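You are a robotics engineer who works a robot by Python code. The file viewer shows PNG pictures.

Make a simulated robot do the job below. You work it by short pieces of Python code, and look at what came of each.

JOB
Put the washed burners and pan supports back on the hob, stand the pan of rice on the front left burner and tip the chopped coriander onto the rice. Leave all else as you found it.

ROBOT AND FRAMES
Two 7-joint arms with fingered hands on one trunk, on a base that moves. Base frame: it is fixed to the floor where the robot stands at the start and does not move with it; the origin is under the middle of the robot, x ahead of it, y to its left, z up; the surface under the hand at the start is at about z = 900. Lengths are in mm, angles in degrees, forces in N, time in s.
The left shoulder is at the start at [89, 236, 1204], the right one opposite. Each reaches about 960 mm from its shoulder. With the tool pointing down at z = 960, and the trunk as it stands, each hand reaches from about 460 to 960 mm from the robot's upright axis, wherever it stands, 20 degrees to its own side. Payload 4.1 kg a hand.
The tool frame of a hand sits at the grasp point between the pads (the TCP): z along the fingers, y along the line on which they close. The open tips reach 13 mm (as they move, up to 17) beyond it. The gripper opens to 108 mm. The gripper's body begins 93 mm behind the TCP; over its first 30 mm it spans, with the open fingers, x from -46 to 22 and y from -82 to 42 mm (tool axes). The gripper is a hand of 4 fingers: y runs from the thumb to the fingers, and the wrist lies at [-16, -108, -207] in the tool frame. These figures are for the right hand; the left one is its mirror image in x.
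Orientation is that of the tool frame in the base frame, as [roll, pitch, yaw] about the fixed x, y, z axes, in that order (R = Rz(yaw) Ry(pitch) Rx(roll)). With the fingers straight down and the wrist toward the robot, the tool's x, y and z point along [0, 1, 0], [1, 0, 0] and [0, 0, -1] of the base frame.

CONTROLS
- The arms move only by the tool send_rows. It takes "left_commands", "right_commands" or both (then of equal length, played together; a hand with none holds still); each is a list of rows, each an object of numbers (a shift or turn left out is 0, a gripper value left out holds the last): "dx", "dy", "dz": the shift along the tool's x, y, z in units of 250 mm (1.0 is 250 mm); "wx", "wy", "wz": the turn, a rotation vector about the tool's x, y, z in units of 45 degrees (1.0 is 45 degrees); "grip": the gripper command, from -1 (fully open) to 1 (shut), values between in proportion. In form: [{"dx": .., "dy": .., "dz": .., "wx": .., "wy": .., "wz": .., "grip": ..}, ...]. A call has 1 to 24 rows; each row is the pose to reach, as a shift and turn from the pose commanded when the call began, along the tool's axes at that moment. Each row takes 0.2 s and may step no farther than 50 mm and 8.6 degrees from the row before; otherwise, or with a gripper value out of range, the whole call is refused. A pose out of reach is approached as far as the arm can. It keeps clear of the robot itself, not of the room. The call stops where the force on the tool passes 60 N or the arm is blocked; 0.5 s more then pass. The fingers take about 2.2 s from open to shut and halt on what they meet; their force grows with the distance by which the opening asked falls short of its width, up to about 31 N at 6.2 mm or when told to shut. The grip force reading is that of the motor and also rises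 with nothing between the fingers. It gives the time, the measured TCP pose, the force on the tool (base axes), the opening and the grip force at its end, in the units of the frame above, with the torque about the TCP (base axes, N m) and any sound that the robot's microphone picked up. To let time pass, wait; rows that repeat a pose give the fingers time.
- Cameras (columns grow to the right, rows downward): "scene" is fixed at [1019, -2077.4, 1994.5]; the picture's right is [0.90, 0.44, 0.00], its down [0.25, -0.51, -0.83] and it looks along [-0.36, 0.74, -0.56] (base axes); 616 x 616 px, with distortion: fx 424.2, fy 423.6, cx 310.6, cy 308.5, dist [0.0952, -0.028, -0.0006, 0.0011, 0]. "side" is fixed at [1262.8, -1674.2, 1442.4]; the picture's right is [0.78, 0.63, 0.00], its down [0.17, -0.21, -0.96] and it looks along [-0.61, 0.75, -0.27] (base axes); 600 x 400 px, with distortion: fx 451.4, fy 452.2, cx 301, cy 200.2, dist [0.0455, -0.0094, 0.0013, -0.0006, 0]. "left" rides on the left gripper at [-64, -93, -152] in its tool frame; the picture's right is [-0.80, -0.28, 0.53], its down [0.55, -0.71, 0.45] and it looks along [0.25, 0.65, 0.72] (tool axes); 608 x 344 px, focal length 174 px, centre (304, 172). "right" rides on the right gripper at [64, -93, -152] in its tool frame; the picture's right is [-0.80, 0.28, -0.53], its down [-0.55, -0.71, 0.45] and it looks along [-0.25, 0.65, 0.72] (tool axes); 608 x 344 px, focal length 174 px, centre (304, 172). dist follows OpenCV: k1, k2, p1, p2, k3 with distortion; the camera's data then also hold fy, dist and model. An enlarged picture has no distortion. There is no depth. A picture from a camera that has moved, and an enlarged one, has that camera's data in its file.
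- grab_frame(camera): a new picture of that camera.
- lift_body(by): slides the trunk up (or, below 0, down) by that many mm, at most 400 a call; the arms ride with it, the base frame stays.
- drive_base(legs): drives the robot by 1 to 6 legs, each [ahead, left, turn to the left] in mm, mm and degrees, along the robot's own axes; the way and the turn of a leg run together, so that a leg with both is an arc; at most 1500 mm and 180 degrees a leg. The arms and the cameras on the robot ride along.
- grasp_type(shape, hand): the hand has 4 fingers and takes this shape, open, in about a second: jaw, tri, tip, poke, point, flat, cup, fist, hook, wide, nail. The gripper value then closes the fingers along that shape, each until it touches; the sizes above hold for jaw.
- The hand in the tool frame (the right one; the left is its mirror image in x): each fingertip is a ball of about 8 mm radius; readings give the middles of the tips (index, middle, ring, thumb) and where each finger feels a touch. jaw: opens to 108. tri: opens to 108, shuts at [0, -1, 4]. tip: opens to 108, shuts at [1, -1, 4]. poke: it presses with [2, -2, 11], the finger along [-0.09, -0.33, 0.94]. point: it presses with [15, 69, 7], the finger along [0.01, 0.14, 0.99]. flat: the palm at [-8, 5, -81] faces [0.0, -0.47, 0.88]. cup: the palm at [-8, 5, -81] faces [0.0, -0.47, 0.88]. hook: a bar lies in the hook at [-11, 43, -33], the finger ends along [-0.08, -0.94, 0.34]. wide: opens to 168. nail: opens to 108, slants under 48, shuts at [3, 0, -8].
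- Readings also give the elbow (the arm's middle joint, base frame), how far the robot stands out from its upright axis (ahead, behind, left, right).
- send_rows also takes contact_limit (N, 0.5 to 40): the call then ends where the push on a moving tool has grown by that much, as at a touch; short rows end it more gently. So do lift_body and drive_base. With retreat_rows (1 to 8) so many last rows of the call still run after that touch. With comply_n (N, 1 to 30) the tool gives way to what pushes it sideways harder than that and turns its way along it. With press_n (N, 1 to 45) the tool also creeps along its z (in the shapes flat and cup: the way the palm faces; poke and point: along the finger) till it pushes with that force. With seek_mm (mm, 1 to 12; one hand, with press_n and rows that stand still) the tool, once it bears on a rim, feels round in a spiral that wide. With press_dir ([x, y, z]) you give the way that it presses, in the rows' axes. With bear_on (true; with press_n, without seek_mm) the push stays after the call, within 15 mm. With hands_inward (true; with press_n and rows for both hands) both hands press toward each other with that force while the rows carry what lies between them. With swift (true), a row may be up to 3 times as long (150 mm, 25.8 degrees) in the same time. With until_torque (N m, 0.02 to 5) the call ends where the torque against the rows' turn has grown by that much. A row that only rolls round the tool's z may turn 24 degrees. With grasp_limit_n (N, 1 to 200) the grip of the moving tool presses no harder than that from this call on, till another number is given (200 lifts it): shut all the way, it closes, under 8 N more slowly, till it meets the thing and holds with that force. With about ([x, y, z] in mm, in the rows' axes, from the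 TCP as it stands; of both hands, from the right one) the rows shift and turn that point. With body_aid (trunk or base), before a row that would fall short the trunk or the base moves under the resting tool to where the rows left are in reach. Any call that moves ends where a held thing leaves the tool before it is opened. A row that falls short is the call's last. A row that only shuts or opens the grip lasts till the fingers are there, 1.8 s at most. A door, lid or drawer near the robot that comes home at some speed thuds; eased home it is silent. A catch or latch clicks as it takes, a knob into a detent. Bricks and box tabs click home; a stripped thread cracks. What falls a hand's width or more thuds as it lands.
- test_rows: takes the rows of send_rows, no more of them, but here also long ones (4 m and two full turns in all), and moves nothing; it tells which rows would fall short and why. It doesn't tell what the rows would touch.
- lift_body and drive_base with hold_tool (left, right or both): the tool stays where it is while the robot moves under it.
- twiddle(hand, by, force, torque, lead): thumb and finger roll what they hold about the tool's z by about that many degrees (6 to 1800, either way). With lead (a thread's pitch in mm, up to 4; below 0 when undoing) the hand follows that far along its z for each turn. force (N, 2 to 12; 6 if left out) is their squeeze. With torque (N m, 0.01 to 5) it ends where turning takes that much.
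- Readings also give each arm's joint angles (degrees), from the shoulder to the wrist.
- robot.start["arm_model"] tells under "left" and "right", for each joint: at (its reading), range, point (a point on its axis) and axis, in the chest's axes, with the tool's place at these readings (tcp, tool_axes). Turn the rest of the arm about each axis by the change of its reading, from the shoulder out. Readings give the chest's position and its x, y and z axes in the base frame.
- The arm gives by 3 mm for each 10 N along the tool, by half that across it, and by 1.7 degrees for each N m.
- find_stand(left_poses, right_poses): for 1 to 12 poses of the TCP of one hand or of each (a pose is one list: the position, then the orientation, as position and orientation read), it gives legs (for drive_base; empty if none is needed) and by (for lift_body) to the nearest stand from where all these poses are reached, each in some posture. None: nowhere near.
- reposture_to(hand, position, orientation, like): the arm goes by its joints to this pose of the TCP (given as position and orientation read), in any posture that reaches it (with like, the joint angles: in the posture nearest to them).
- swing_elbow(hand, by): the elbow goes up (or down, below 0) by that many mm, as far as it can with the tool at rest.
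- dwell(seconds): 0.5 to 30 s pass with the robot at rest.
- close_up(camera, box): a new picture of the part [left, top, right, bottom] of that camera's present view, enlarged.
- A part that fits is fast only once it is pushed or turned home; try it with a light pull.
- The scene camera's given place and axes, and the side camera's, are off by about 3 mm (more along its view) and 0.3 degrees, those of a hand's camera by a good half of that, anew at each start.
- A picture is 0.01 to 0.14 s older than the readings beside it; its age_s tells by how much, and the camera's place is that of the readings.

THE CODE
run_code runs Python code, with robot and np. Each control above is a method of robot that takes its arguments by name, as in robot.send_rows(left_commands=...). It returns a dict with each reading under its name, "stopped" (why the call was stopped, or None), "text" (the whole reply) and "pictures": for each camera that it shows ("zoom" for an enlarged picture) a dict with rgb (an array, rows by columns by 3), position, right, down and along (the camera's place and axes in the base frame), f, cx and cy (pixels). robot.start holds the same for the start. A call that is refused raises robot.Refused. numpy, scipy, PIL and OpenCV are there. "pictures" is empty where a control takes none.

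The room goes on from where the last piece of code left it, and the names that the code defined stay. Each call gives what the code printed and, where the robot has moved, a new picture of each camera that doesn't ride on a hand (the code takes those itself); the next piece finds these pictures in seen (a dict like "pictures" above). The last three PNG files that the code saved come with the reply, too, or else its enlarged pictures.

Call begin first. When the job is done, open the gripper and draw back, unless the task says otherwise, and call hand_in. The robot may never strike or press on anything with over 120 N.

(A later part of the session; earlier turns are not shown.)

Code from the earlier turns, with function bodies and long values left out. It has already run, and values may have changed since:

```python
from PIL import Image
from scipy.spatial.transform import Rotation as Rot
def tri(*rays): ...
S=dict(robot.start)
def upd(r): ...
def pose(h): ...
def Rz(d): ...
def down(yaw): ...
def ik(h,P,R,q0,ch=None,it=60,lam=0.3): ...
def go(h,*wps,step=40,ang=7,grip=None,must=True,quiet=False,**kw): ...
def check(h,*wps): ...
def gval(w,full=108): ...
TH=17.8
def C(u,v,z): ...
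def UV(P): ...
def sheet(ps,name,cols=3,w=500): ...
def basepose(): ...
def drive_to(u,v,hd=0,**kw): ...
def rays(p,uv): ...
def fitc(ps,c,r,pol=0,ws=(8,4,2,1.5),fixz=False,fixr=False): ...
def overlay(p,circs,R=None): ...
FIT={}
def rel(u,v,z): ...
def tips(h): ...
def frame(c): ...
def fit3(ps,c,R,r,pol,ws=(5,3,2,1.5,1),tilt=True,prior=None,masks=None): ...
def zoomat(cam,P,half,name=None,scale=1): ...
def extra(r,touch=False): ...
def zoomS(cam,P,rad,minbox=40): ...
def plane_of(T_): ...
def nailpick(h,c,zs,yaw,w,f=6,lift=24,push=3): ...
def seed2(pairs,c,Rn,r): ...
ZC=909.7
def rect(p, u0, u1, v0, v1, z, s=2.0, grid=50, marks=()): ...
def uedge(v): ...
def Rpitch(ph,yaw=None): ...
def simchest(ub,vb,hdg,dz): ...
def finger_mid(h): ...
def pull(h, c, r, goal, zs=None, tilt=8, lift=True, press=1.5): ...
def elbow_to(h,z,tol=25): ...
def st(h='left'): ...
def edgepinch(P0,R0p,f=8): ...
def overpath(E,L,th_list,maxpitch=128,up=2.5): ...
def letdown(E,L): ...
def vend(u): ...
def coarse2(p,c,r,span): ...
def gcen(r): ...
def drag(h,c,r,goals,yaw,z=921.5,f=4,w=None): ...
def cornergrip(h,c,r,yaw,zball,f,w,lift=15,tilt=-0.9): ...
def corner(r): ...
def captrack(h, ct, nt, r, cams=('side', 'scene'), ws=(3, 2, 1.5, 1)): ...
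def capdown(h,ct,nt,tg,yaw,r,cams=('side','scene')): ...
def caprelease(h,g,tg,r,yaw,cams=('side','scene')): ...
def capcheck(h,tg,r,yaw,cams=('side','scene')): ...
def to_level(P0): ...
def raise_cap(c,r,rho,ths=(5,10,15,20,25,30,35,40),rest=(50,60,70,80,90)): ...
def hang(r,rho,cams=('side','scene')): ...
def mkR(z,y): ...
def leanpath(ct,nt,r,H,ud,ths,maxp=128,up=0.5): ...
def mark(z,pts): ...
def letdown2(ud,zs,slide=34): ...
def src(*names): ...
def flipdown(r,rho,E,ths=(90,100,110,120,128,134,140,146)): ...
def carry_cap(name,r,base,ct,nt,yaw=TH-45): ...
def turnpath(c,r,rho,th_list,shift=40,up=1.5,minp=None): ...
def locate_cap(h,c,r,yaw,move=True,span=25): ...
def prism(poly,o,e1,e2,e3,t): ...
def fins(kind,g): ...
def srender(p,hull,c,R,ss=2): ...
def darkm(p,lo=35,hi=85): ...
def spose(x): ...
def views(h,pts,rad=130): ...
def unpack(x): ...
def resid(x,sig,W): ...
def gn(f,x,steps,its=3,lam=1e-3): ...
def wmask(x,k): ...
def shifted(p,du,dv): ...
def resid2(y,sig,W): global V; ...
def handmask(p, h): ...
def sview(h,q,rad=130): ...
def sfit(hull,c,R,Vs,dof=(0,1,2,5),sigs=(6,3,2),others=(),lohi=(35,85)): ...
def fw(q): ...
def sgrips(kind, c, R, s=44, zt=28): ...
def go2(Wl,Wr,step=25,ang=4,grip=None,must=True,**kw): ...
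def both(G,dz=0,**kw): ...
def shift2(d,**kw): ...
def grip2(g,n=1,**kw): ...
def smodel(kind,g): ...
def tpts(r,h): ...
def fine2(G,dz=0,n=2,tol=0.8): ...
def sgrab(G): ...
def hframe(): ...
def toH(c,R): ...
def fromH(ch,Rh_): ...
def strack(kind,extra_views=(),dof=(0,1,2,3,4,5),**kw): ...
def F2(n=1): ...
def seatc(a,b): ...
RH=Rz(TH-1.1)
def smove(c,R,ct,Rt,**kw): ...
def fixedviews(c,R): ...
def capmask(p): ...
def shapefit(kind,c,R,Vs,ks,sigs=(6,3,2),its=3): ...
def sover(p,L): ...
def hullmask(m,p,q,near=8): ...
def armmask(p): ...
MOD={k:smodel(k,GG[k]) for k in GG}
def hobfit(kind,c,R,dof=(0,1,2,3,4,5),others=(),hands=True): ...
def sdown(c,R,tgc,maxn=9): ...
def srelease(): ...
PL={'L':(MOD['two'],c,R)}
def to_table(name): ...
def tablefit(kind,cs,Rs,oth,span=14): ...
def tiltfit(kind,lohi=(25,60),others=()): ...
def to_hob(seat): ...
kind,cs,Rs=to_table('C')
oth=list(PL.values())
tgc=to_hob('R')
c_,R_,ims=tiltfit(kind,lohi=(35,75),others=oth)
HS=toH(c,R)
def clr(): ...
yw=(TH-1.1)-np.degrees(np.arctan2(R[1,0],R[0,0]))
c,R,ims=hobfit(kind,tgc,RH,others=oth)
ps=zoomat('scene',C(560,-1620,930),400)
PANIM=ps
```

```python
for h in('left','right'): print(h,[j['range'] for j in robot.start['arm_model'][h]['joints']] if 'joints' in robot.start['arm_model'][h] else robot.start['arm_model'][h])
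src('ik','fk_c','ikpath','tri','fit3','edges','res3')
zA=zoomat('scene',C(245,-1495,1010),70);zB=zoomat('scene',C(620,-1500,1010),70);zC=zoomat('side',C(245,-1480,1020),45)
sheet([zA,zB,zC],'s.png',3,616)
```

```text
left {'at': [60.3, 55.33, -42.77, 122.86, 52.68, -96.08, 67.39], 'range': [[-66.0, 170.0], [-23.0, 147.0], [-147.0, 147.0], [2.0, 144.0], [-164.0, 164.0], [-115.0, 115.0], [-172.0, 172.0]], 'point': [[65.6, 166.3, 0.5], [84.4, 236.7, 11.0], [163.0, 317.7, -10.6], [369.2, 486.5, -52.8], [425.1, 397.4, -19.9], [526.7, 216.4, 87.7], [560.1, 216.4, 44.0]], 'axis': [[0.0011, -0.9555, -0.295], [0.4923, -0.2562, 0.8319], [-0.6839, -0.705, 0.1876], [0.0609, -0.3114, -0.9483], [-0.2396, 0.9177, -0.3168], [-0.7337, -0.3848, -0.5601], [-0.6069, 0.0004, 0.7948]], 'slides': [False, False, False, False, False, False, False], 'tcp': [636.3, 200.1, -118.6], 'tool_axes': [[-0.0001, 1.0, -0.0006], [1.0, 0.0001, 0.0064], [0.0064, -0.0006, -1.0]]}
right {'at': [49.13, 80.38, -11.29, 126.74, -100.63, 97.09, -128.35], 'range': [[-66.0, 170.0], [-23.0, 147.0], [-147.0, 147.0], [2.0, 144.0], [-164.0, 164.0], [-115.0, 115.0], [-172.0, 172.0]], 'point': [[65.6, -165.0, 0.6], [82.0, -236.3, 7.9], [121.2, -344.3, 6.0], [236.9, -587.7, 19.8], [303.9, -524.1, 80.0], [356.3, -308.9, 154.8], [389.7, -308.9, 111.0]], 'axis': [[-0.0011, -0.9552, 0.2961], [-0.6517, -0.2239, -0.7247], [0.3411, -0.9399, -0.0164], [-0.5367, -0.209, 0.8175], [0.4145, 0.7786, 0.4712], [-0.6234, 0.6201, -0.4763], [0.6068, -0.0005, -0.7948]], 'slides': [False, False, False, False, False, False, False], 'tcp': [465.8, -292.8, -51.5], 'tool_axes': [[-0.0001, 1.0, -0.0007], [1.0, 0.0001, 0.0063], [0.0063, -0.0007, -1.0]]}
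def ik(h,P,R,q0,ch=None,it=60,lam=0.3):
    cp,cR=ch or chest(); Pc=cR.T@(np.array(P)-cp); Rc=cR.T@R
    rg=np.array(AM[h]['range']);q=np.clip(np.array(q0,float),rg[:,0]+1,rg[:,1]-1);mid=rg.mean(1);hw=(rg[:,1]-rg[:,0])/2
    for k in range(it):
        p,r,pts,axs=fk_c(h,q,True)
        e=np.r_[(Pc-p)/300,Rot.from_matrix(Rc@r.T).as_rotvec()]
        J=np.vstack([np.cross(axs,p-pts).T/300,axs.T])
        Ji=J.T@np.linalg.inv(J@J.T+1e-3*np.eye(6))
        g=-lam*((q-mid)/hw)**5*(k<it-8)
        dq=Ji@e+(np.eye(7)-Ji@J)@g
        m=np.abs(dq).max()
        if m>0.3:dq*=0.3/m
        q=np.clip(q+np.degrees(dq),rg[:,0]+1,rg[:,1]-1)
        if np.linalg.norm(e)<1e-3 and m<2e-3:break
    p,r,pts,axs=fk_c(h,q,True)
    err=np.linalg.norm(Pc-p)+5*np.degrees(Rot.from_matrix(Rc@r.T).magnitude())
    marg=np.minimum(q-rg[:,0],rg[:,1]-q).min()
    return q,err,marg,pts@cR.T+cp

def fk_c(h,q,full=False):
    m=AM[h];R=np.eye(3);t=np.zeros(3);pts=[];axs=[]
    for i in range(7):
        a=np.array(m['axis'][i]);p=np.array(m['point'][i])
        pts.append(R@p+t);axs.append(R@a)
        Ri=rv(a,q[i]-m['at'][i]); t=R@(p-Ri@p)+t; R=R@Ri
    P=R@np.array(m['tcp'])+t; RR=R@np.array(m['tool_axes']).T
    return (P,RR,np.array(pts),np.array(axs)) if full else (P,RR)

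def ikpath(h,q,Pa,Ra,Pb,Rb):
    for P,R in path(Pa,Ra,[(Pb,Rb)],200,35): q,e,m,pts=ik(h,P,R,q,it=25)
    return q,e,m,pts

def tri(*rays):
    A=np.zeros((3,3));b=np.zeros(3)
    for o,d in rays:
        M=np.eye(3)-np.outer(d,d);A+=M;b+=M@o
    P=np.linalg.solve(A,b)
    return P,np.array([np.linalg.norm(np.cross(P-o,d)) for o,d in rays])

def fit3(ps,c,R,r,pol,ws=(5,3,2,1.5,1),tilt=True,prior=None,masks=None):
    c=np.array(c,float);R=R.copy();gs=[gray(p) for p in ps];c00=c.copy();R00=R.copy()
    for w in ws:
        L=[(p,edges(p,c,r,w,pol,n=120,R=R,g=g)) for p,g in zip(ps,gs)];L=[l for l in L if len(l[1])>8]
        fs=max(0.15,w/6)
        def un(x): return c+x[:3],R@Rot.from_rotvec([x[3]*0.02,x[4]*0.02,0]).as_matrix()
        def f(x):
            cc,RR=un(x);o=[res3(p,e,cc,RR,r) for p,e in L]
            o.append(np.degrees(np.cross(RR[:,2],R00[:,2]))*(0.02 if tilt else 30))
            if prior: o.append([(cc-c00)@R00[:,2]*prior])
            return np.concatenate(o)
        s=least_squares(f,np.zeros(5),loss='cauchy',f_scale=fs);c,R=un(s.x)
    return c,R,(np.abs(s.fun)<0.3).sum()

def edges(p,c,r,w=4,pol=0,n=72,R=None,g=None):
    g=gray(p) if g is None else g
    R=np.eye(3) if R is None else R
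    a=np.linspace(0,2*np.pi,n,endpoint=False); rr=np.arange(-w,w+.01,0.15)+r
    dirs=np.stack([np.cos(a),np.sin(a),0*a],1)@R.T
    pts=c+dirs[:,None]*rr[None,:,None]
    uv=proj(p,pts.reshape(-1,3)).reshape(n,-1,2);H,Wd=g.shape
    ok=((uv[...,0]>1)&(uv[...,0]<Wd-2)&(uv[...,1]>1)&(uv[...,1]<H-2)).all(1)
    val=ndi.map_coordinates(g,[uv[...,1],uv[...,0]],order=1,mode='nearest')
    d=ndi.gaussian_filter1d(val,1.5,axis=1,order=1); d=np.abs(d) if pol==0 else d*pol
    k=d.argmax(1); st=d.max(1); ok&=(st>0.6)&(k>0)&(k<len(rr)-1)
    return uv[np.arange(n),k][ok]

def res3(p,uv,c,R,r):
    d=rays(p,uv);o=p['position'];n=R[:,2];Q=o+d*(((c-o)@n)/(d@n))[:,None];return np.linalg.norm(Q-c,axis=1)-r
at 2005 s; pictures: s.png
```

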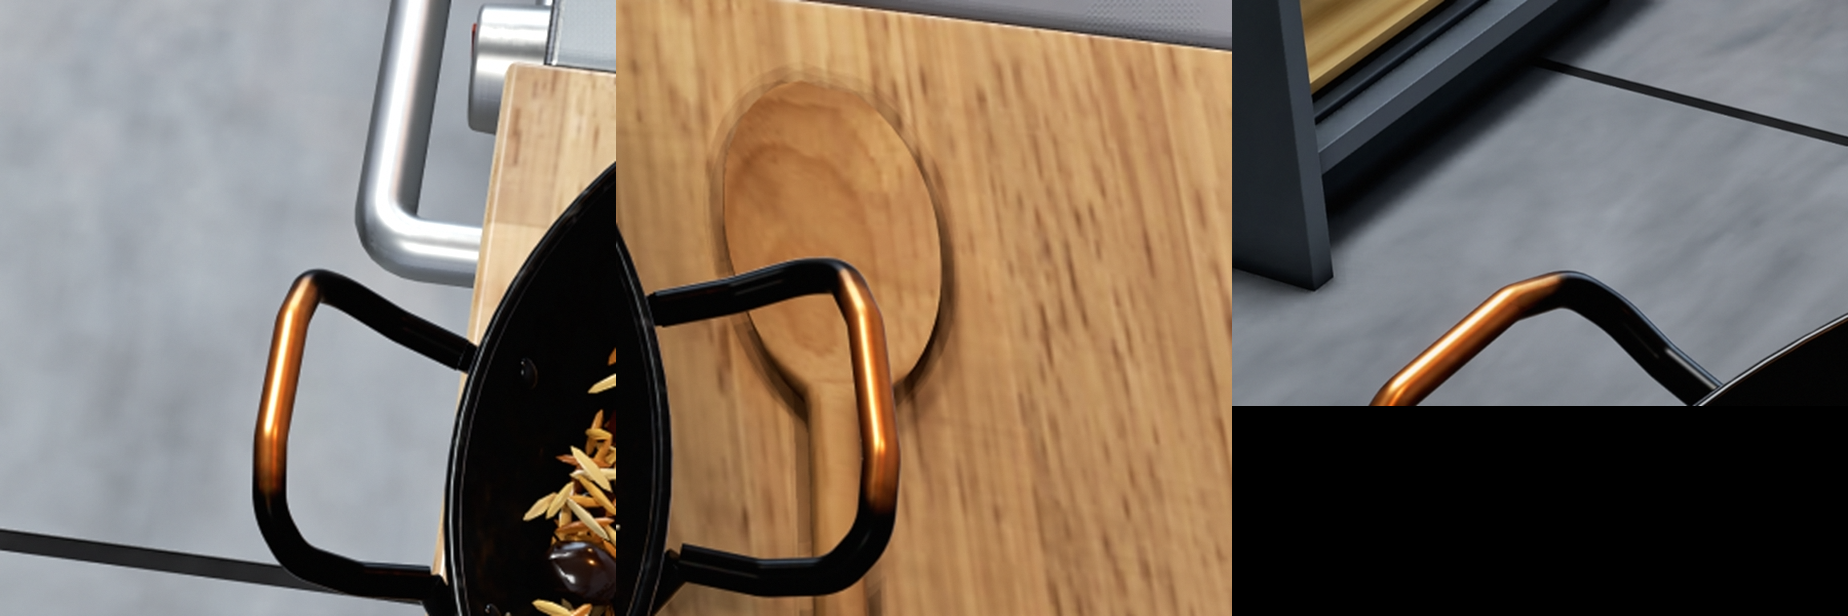

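```python
def ry(p,u,v): return (p['position'],rays(p,np.array([[u,v]],float))[0])
for a_,b_ in[((291,318),(276,290)),((272,440),(159,378))]:
    P_,e_=tri(ry(zA,*a_),ry(zC,*b_));print(UV(P_),e_)
st('left');st('right')
go2([(rel(640,200,1180),down(TH))],[(rel(640,-200,1180),down(TH))],step=40)
drive_to(-230,-1450,0);st('left');st('right')
pl,pr=frame('left'),frame('right')
zl=[zoomS('left',C(245,-1500,1000),60),zoomS('left',C(620,-1500,1000),60)];zr=[zoomS('right',C(620,-1500,1000),60)]
sheet([pl,pr]+zl+zr,'s.png',2,912)
```

```text
[  877.7 -2674.2  2256. ] [542.2 519.8]
[  831.6 -2550.8  2150.3] [505.1 481.8]
[ 58  45 -61 132  41 -96  91] elbow [ -21. -702. 1268.] tcp [  147. -1060.  1138.] trunk 1374.4
[  82   32  -67   55 -120   68 -140] elbow [   53. -1447.  1376.] tcp [  395. -1219.  1138.] trunk 1374.4
base [ -224.6 -1457. ] 0.1
[ 58  60 -55 125  46 -85  74] elbow [ 127. -946. 1324.] tcp [  412. -1252.  1178.] trunk 1380.9
[  73   65  -63  107 -120   73 -119] elbow [  137. -1960.  1409.] tcp [  412. -1652.  1179.] trunk 1380.9
at 2011 s; pictures: scene, side, s.png
```

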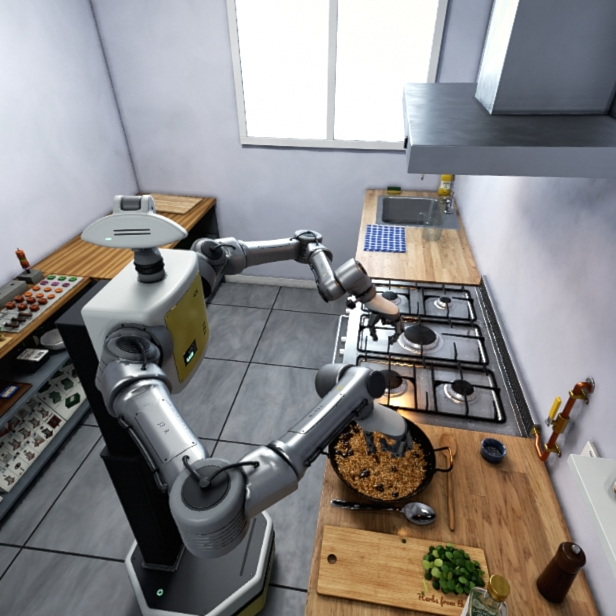

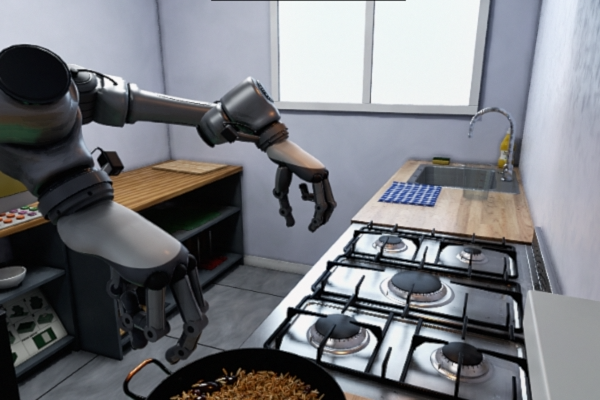

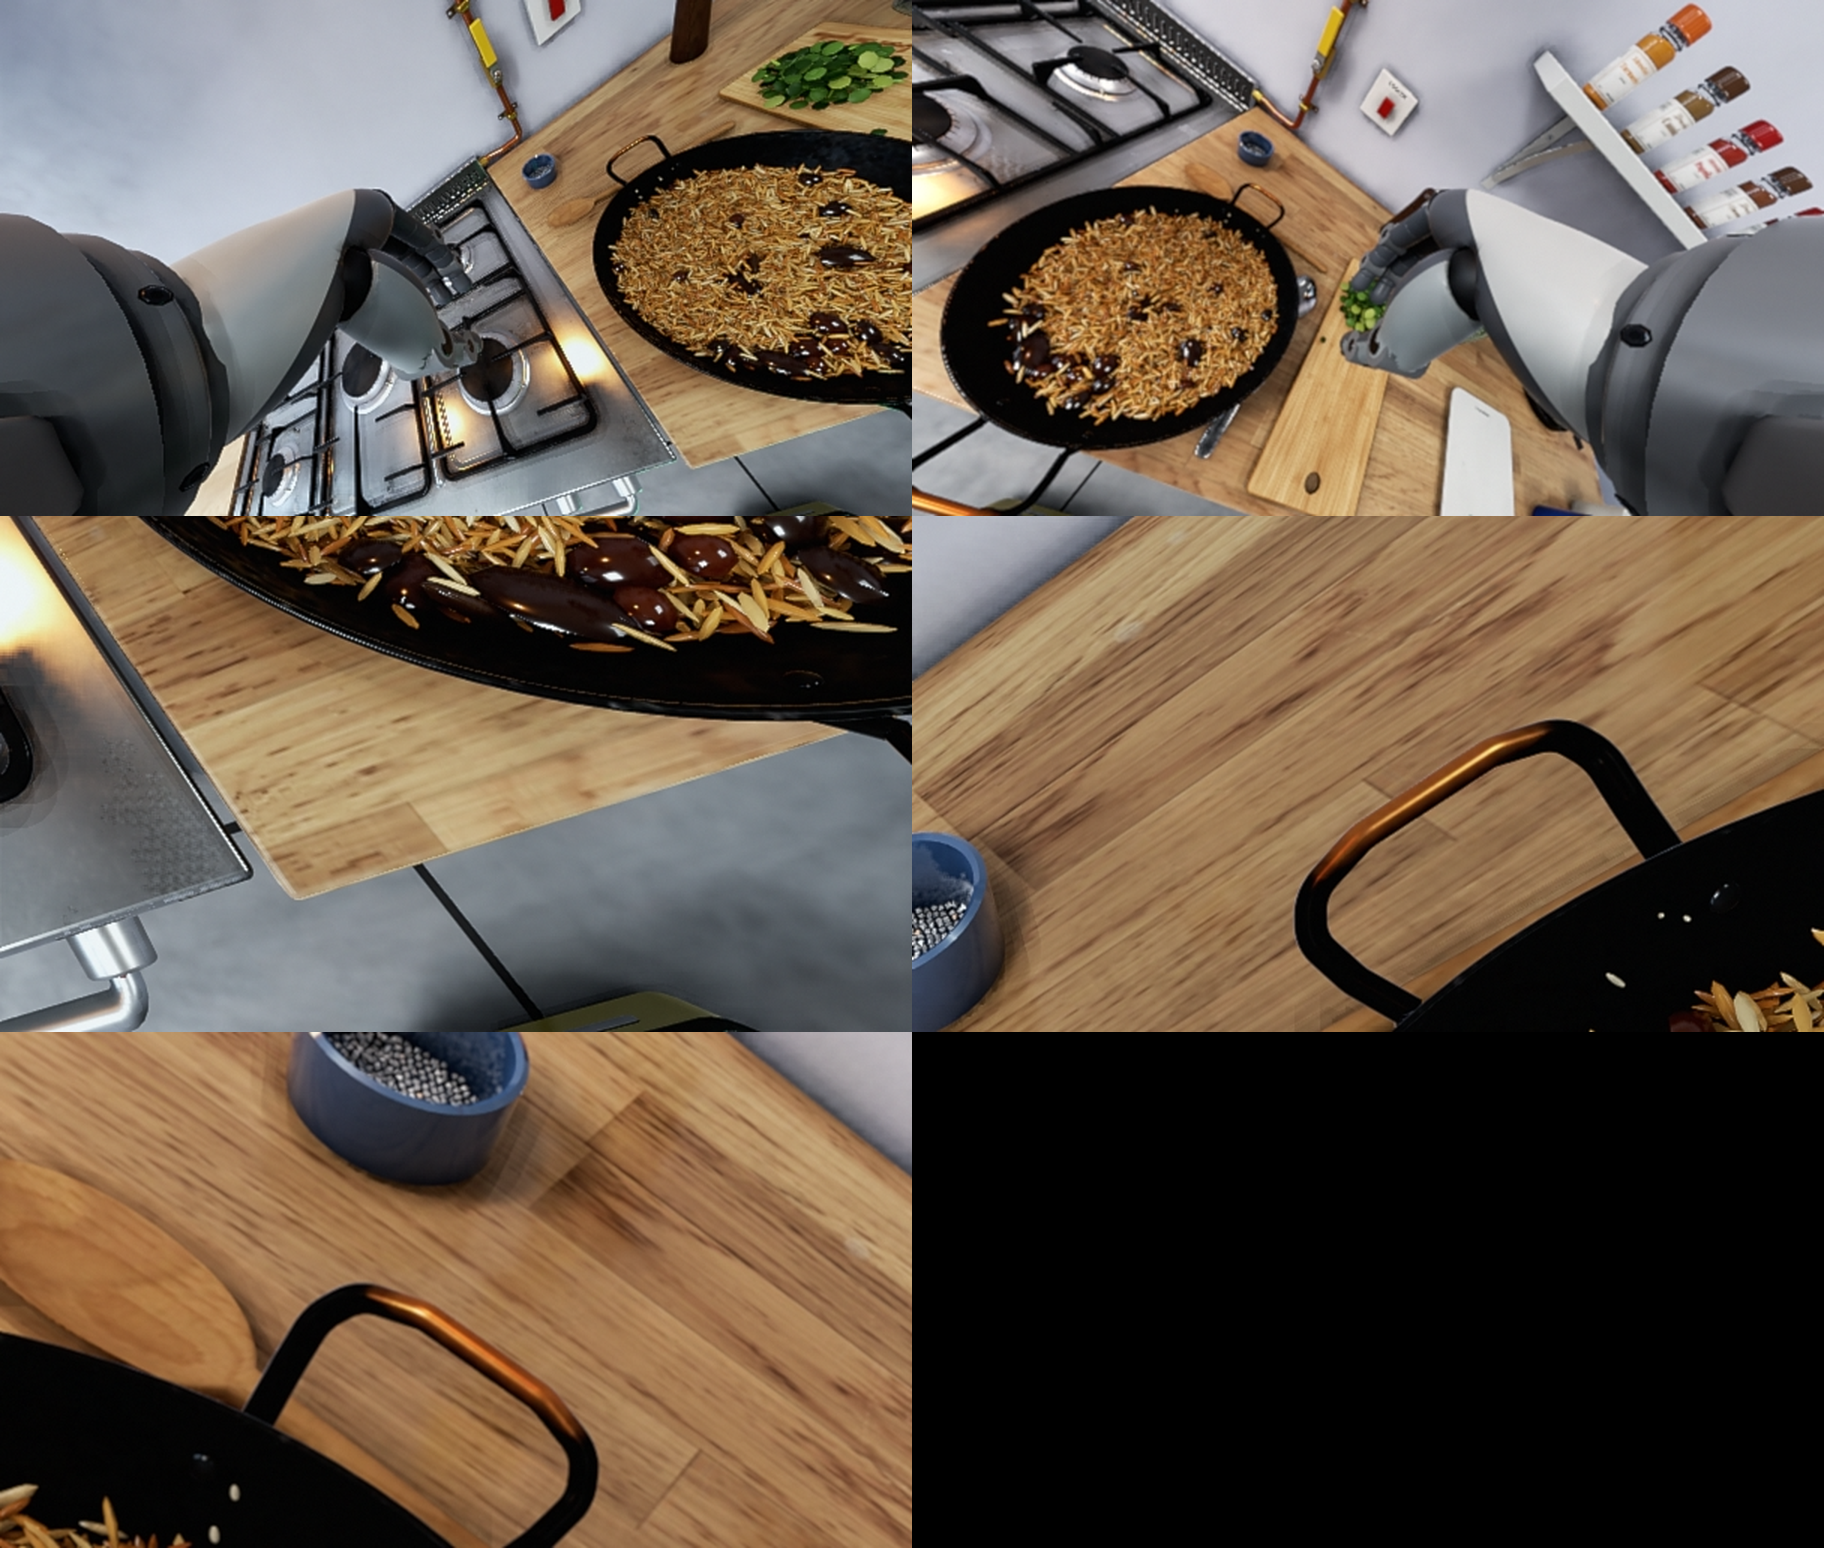

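```python
def ry(p,u,v): d=rays(p,np.array([[u,v]],float))[0];return (p['position'],d/np.linalg.norm(d))
HF=[];HB=[]
for a_,b_ in[((291,318),(276,290)),((272,440),(159,378))]:
    P_,e_=tri(ry(zA,*a_),ry(zC,*b_));print(UV(P_),e_);HF.append(P_)
for a_,b_,c3 in[((292,214.7),(283.3,188.7),(242,318)),((388.7,156),(356.7,242),(264,450))]:
    P_,e_=tri(ry(zl[1],*a_),ry(zr[0],*b_),ry(zB,*c3));print(UV(P_),e_);HB.append(P_)
hf,hb=np.mean(HF,0),np.mean(HB,0);pc=(hf+hb)/2;print(UV(hf),UV(hb),UV(pc),np.linalg.norm(hb-hf),np.degrees(np.arctan2(*(hb-hf)[1::-1]))-TH)
zp=[zoomS('right',pc-[0,0,20],175),PANIM,zoomS('left',pc-[0,0,20],175)]
x_,e_=fitc(zp,pc-[0,0,22],147,1,ws=(10,6,3,2,1.5));print(UV(x_[:3]),x_[3],e_)
sheet([overlay(p,[x_]) for p in zp],'s.png',3,640)
```

```text
[  240.2 -1486.3  1000. ] [1.5 1.5]
[  240.6 -1521.2  1002.9] [1.7 1.7]
[  609.5 -1492.5   997.7] [0.2 0.2 0.2]
[  607.6 -1525.1   999. ] [2.5 2.1 2.2]
[  240.4 -1503.8  1001.5] [  608.5 -1508.8   998.3] [  424.5 -1506.3   999.9] 368.1939711767071 -0.7805153760617571
[  423.8 -1504.9   979.5] 148.37942679264313 0.608485819054053
at 2011 s; pictures: s.png
```

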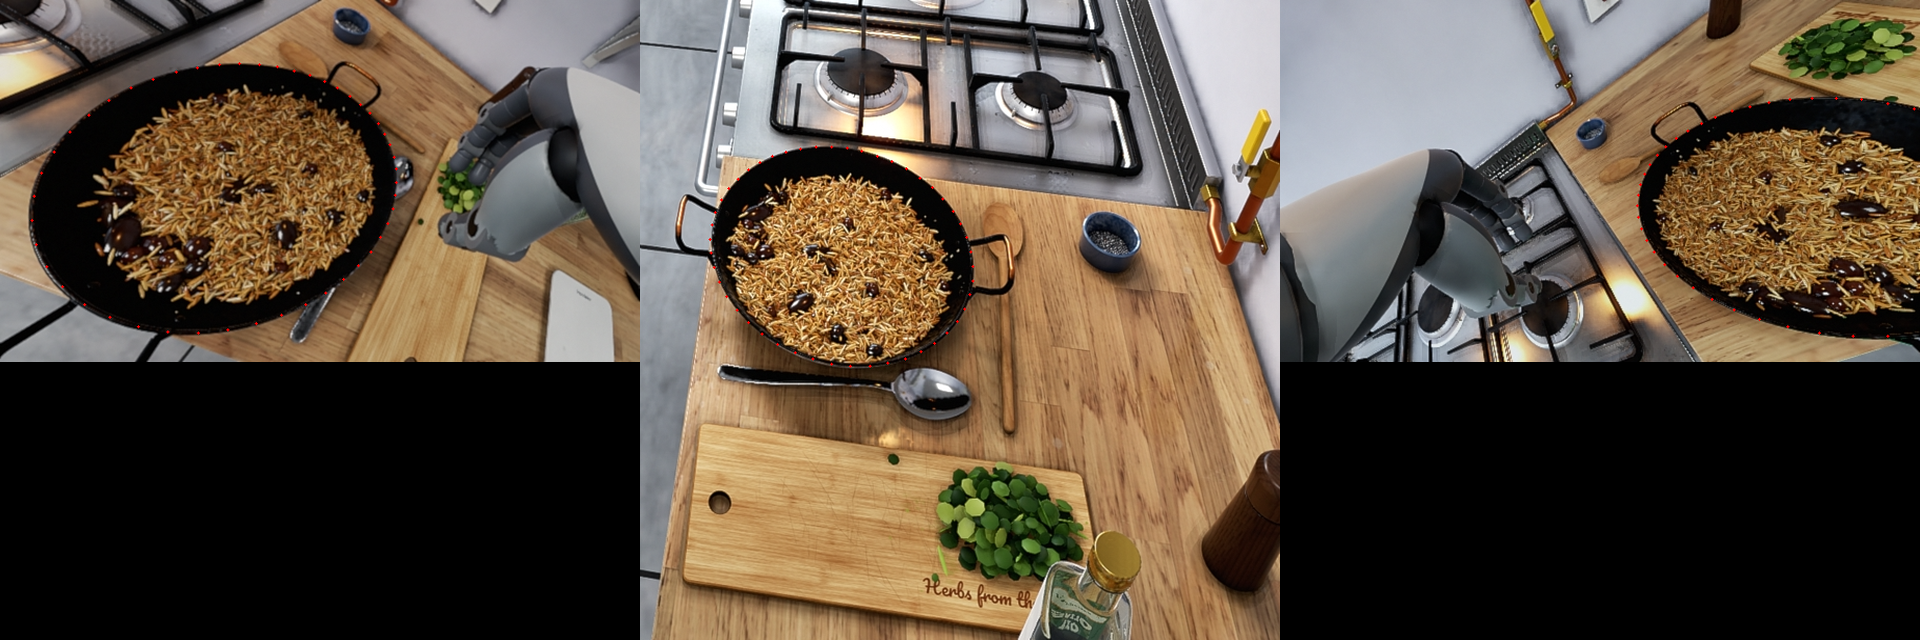

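```python
pc=C(424.3,-1505.7,999.3);pyaw=TH-0.8;RP=Rz(pyaw)
def chest_at(u,v,hd,z): R=Rz(TH+hd);return C(u,v,0)+R@[6,0,z],R
qL,qR=np.array(S['left_joint angles']),np.array(S['right_joint angles']);res_=[]
for far in('left','right'):
  for hd in(-30,-20,-10,0,10,20):
    for dist in(620,660,700):
      for lat in(-150,-75,0,75,150):
        b=UV(pc-Rz(TH+hd)@[dist,lat,0])
        if b[0]>-120: continue
        for z in(1380,):
            ch=chest_at(b[0],b[1],hd,z);o=[]
            for h,q0 in(('left',qL),('right',qR)):
                P=pc+RP@[184 if h==far else -184,0,-6];q,e,m,pts=ik(h,P,down(pyaw),q0,ch,it=30);o.append((q,e,m,UV(pts[3])))
            if max(o[0][1],o[1][1])<3: res_.append((min(o[0][2],o[1][2]),far,hd,dist,lat,b[:2].round(),o))
res_.sort(key=lambda t:-t[0])
for r_ in res_[:10]: print(round(r_[0]),r_[1:6],r_[6][0][0].round(),r_[6][0][3].round(),r_[6][1][0].round(),r_[6][1][3].round())
```

```text
33 ('left', 0, 620, 75, array([ -196., -1581.])) [ 62.  25. -69.  68.  34. -60.  65.] [  239. -1274.  1235.] [  96.   10. -106.  109. -130.   79.  -48.] [  273. -1730.  1415.]
33 ('left', 0, 660, 75, array([ -236., -1581.])) [ 66.  19. -69.  53.  39. -54.  58.] [  210. -1316.  1247.] [  94.   14. -104.  104. -131.   76.  -56.] [  237. -1756.  1409.]
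33 ('left', 10, 620, 0, array([ -186., -1613.])) [ 67.  14. -72.  58.  38. -55.  59.] [  212. -1311.  1243.] [  97.   13. -108.  111. -127.   81.  -40.] [  307. -1696.  1421.]
32 ('left', -10, 700, 150, array([ -291., -1532.])) [ 66.  21. -67.  41.  43. -50.  55.] [  198. -1340.  1257.] [  92.   14. -101.   95. -132.   68.  -72.] [  144. -1789.  1394.]
31 ('left', -10, 620, 150, array([ -212., -1546.])) [ 57.  34. -66.  74.  33. -63.  70.] [  260. -1251.  1233.] [  95.    9. -103.  105. -133.   75.  -59.] [  223. -1764.  1406.]
31 ('left', -10, 660, 150, array([ -252., -1539.])) [ 61.  29. -67.  61.  37. -58.  64.] [  231. -1285.  1243.] [  94.   12. -102.  100. -133.   71.  -66.] [  184. -1780.  1400.]
30 ('left', 20, 620, 0, array([ -158., -1718.])) [ 68.  12. -73.  57.  43. -51.  49.] [  187. -1361.  1247.] [  99.    7. -108.  102. -118.   81.  -36.] [  319. -1679.  1423.]
30 ('left', 10, 660, 75, array([ -213., -1694.])) [ 67.  18. -70.  52.  44. -50.  48.] [  185. -1368.  1251.] [  97.    7. -105.   95. -122.   77.  -50.] [  264. -1737.  1413.]
29 ('left', 10, 660, 0, array([ -226., -1620.])) [ 71.   6. -72.  39.  47. -48.  48.] [  184. -1374.  1260.] [  94.   17. -106.  107. -128.   79.  -48.] [  276. -1729.  1414.]
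29 ('left', 0, 700, 150, array([ -276., -1656.])) [ 68.  19. -68.  38.  49. -46.  43.] [  176. -1398.  1261.] [  95.    6. -102.   87. -125.   71.  -65.] [  186. -1779.  1400.]
at 2011 s; pictures: none, as the robot has not moved
```

```python
drive_to(-250,-1585,0)
GPAN={'left':(pc+RP@[184-3,0,-6.5],down(pyaw)),'right':(pc+RP@[-184-3,0,-6.5],down(pyaw))}
for h in GPAN: check(h,(GPAN[h][0]+[0,0,100],GPAN[h][1]),(GPAN[h][0],GPAN[h][1]))
go('left',(GPAN['left'][0]+[0,0,110],GPAN['left'][1]));go('right',(GPAN['right'][0]+[0,0,110],GPAN['right'][1]))
both(GPAN,60,step=20,grip=gval(24));st('left');st('right')
zz=[zoomS('left',hb,55),zoomS('right',hf,55)]
bar=lambda s:[pc+RP@[s*184,y_,0] for y_ in(-17,0,17)]
sheet([mark(zz[0],bar(1)),mark(zz[1],bar(-1))],'s.png',2,900)
```

```text
base [ -247.5 -1579. ] 0.0
every row is in reach
left fingertips at the last pose, as now bent (base frame): [[1062.0, -1251.0, 989.0], [1056.0, -1233.0, 989.0], [1021.0, -1226.0, 1053.0], [1015.0, -1255.0, 990.0]]
every row is in reach
right fingertips at the last pose, as now bent (base frame): [[704.0, -1343.0, 987.0], [709.0, -1361.0, 987.0], [685.0, -1386.0, 1051.0], [663.0, -1366.0, 988.0]]
[ 69  22 -67  58  42 -60  57] elbow [  204. -1306.  1278.] tcp [  606. -1510.  1054.] trunk 1382.9
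[  77   21  -78  109 -139   96  -78] elbow [  221. -1832.  1321.] tcp [  240. -1503.  1052.] trunk 1382.9
at 2019 s; pictures: scene, side, s.png
```

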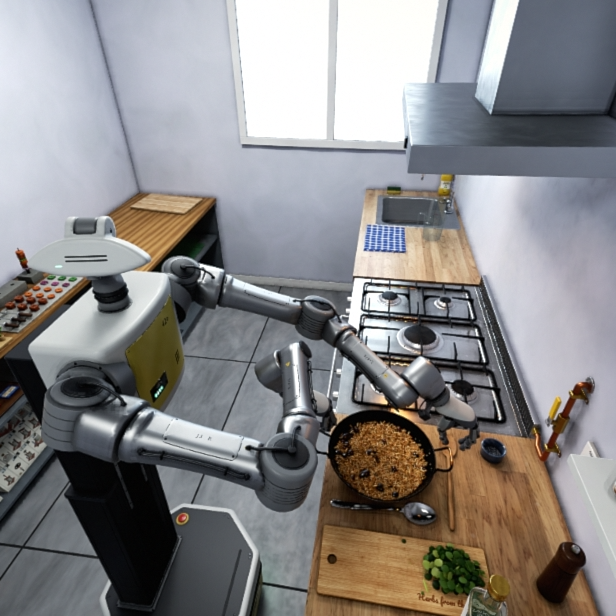

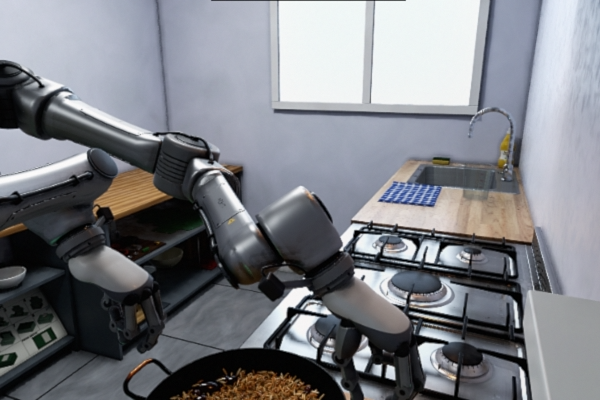

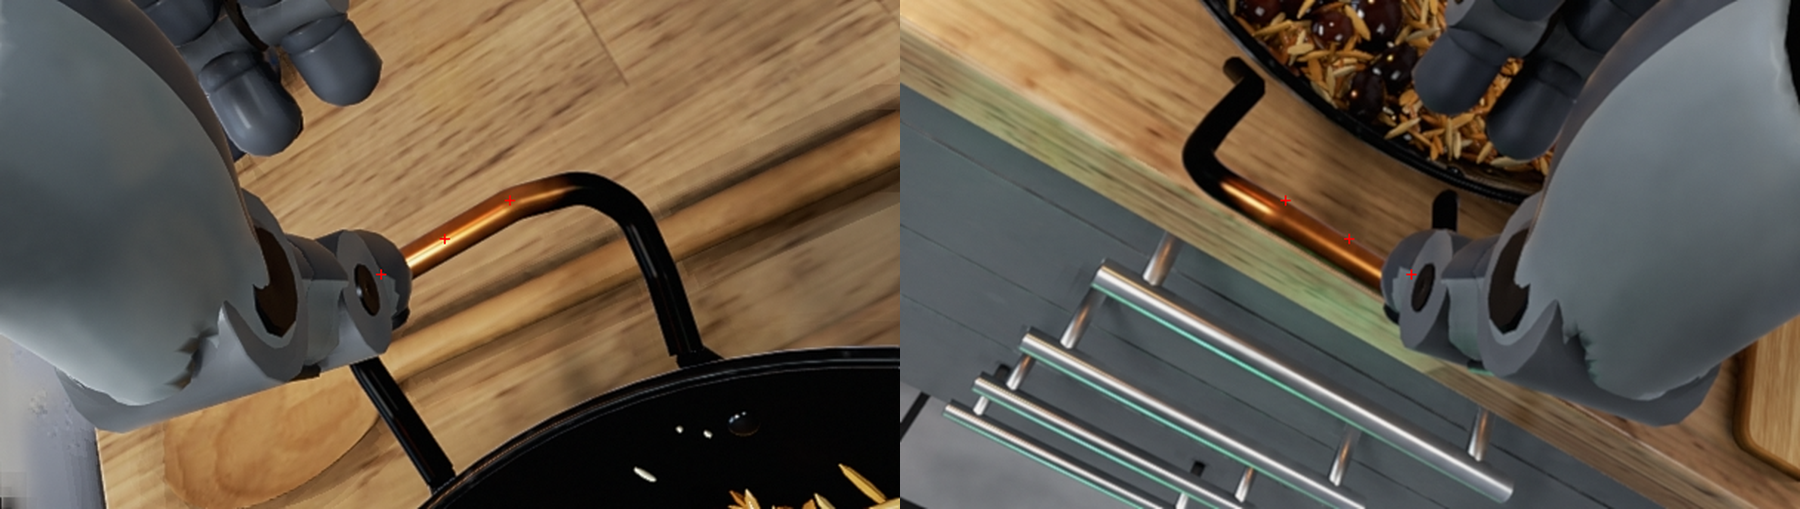

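```python
r_=upd(robot.lift_body(by=-35));extra(r_)
sgrab(GPAN)
shift2(np.array([0,0,12.]),step=3);r_=F2(2)
for h in GPAN: print(h,S[h+'_fingertips'],[None if a is None else UV(a) for a in tpts(r_,h)],S[h+'_wrist_torque'],S[h+'_grip_force'])
sheet([zoomS('left',hb,45),zoomS('right',hf,45),zoomat('side',hf+[0,0,15],50),zoomat('scene',pc,260)],'s.png',2,800)
```

```text
left P [ 1037.3 -1250.8   989.7] O [-179.7    0.1  106.9] F [-1.4 -0.5 -5.5] T [-0.02, 0.02, -0.01] w 0.0 gf 31.2 q [ 68  21 -67  56  41 -57  57]
  tips [array([  613.5, -1519. ,   985.7]), array([  606.1, -1498.9,   989.6]), array([  608.1, -1510.7,   990.4])] 
  touch [array([  616. , -1521.3,  1002. ]), array([  612.7, -1500.2,   996.7]), None, None]
right P [  687.4 -1358.8   991.4] O [179.7  -0.1 107. ] F [ 1.   0.6 -2.3] T [0.01, 0.03, 0.02] w 0.0 gf 30.8 q [  75   20  -80  108 -142   95  -77]
  tips [array([  244.3, -1494.7,   987. ]), array([  240.1, -1513.9,   989.7]), array([  237.2, -1501.6,   990.4])] 
  touch [array([  244. , -1496.3,   994. ]), array([  241.8, -1511.8,   994.3]), None, array([  239.8, -1502.6,   994.7])]
F [array([-0.3, -1. , -9.4]), array([ 0.4,  0.3, -9.2])] [0.0, 0.0] z [1005.7, 1002.5]
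left [[-10.3, 8.0, 5.2], [10.3, 0.0, 0.5], [27.0, -4.8, -71.2], [-2.1, 4.2, -0.9]] [array([  617.9, -1520.4,  1017.4]), array([  613.7, -1499.8,  1012.9]), None, None] [-0.05, 0.04, -0.04] 30.7
right [[10.2, 3.3, 3.3], [-10.3, -1.2, 2.2], [-26.9, -4.9, -71.5], [1.6, -1.5, 0.8]] [array([  246.7, -1489.6,  1013.6]), array([  242.3, -1510.2,  1007.4]), None, array([  239.7, -1499.4,  1006.7])] [0.02, 0.05, 0.0] 30.5
at 2034 s; pictures: scene, side, s.png
```

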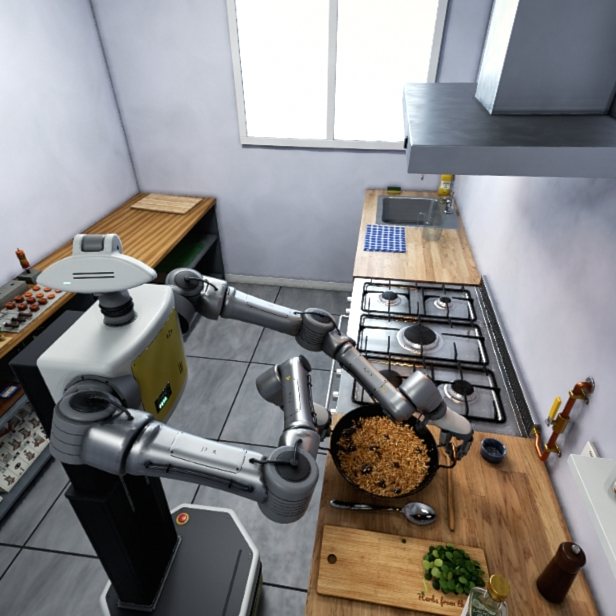

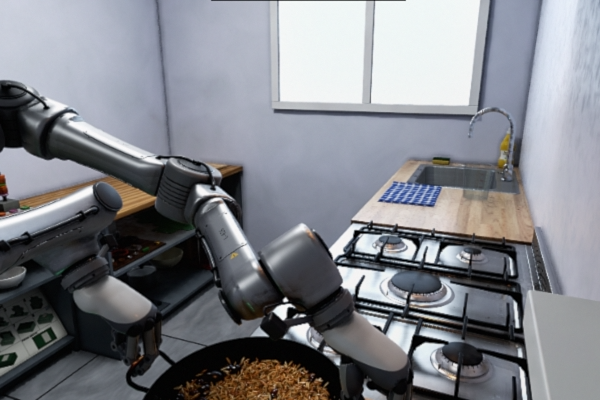

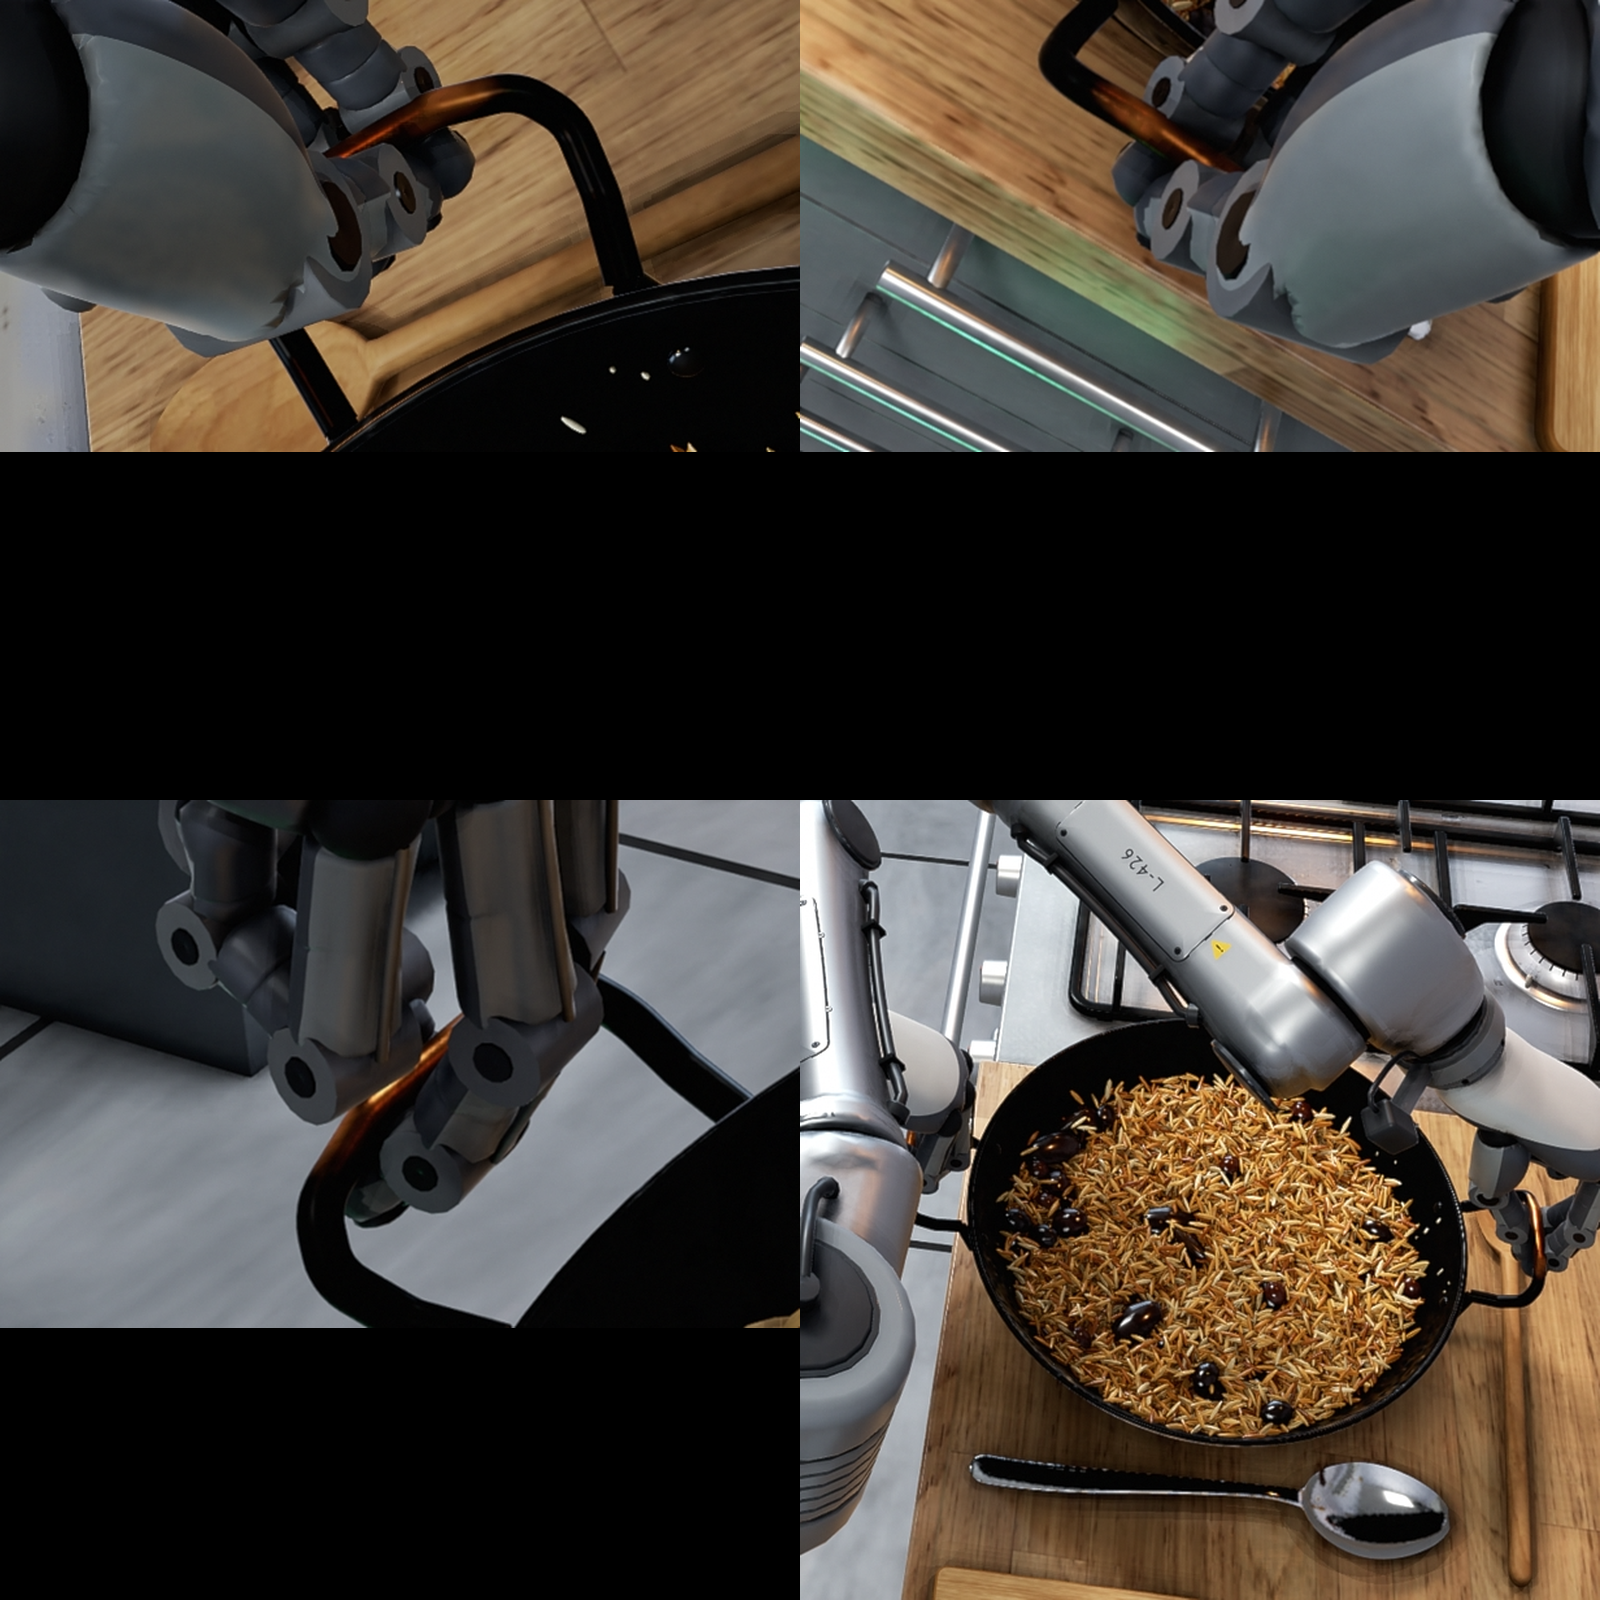

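```python
def panfit(c,cams=('scene',),hands=('left','right')):
    zp=[zoomat(k,c,200 if k=='scene' else 130) for k in cams]+[zoomS(h,c,175) for h in hands]
    cc,RR,n=fit3(zp,c,np.eye(3),148.4,1,ws=(10,6,3,2,1.5));print('rim',UV(cc),'tilt',np.degrees(UV(RR[:,2])[:2]),n)
    return cc,RR,[overlay(p,[np.r_[cc,148.4]],RR) for p in zp]
r_=upd(robot.lift_body(by=60));extra(r_);F2()
mid=(pose('left')[0]+pose('right')[0])/2
rc,Rr_,ims=panfit(mid+C(5,0,-5));PO=rc-mid;print(UV(PO))
sheet(ims,'s.png',3,620)
if np.degrees(np.arccos(Rr_[2,2]))<5:
    r_=upd(robot.drive_base(legs=[[0,450,0]],contact_limit=15));extra(r_);F2();print(S['time_s'],UV(basepose()[0]))
```

```text
F [array([ 1.4,  0.3, -9.8]), array([-2.5,  0.8, -8.9])] [0.0, 0.0] z [1064.2, 1066.4]
rim [  429.7 -1505.8  1059.9] tilt [-0.3 -0.9] 113
[ 7.8 -0.4 -5.4]
F [array([ 1.4,  0.3, -8.9]), array([-2.1, -0.2, -9.3])] [0.0, 0.0] z [1065.9, 1065.6]
2046.1 [ -255.1 -1138.6     0. ]
at 2046 s; pictures: scene, side, s.png
```

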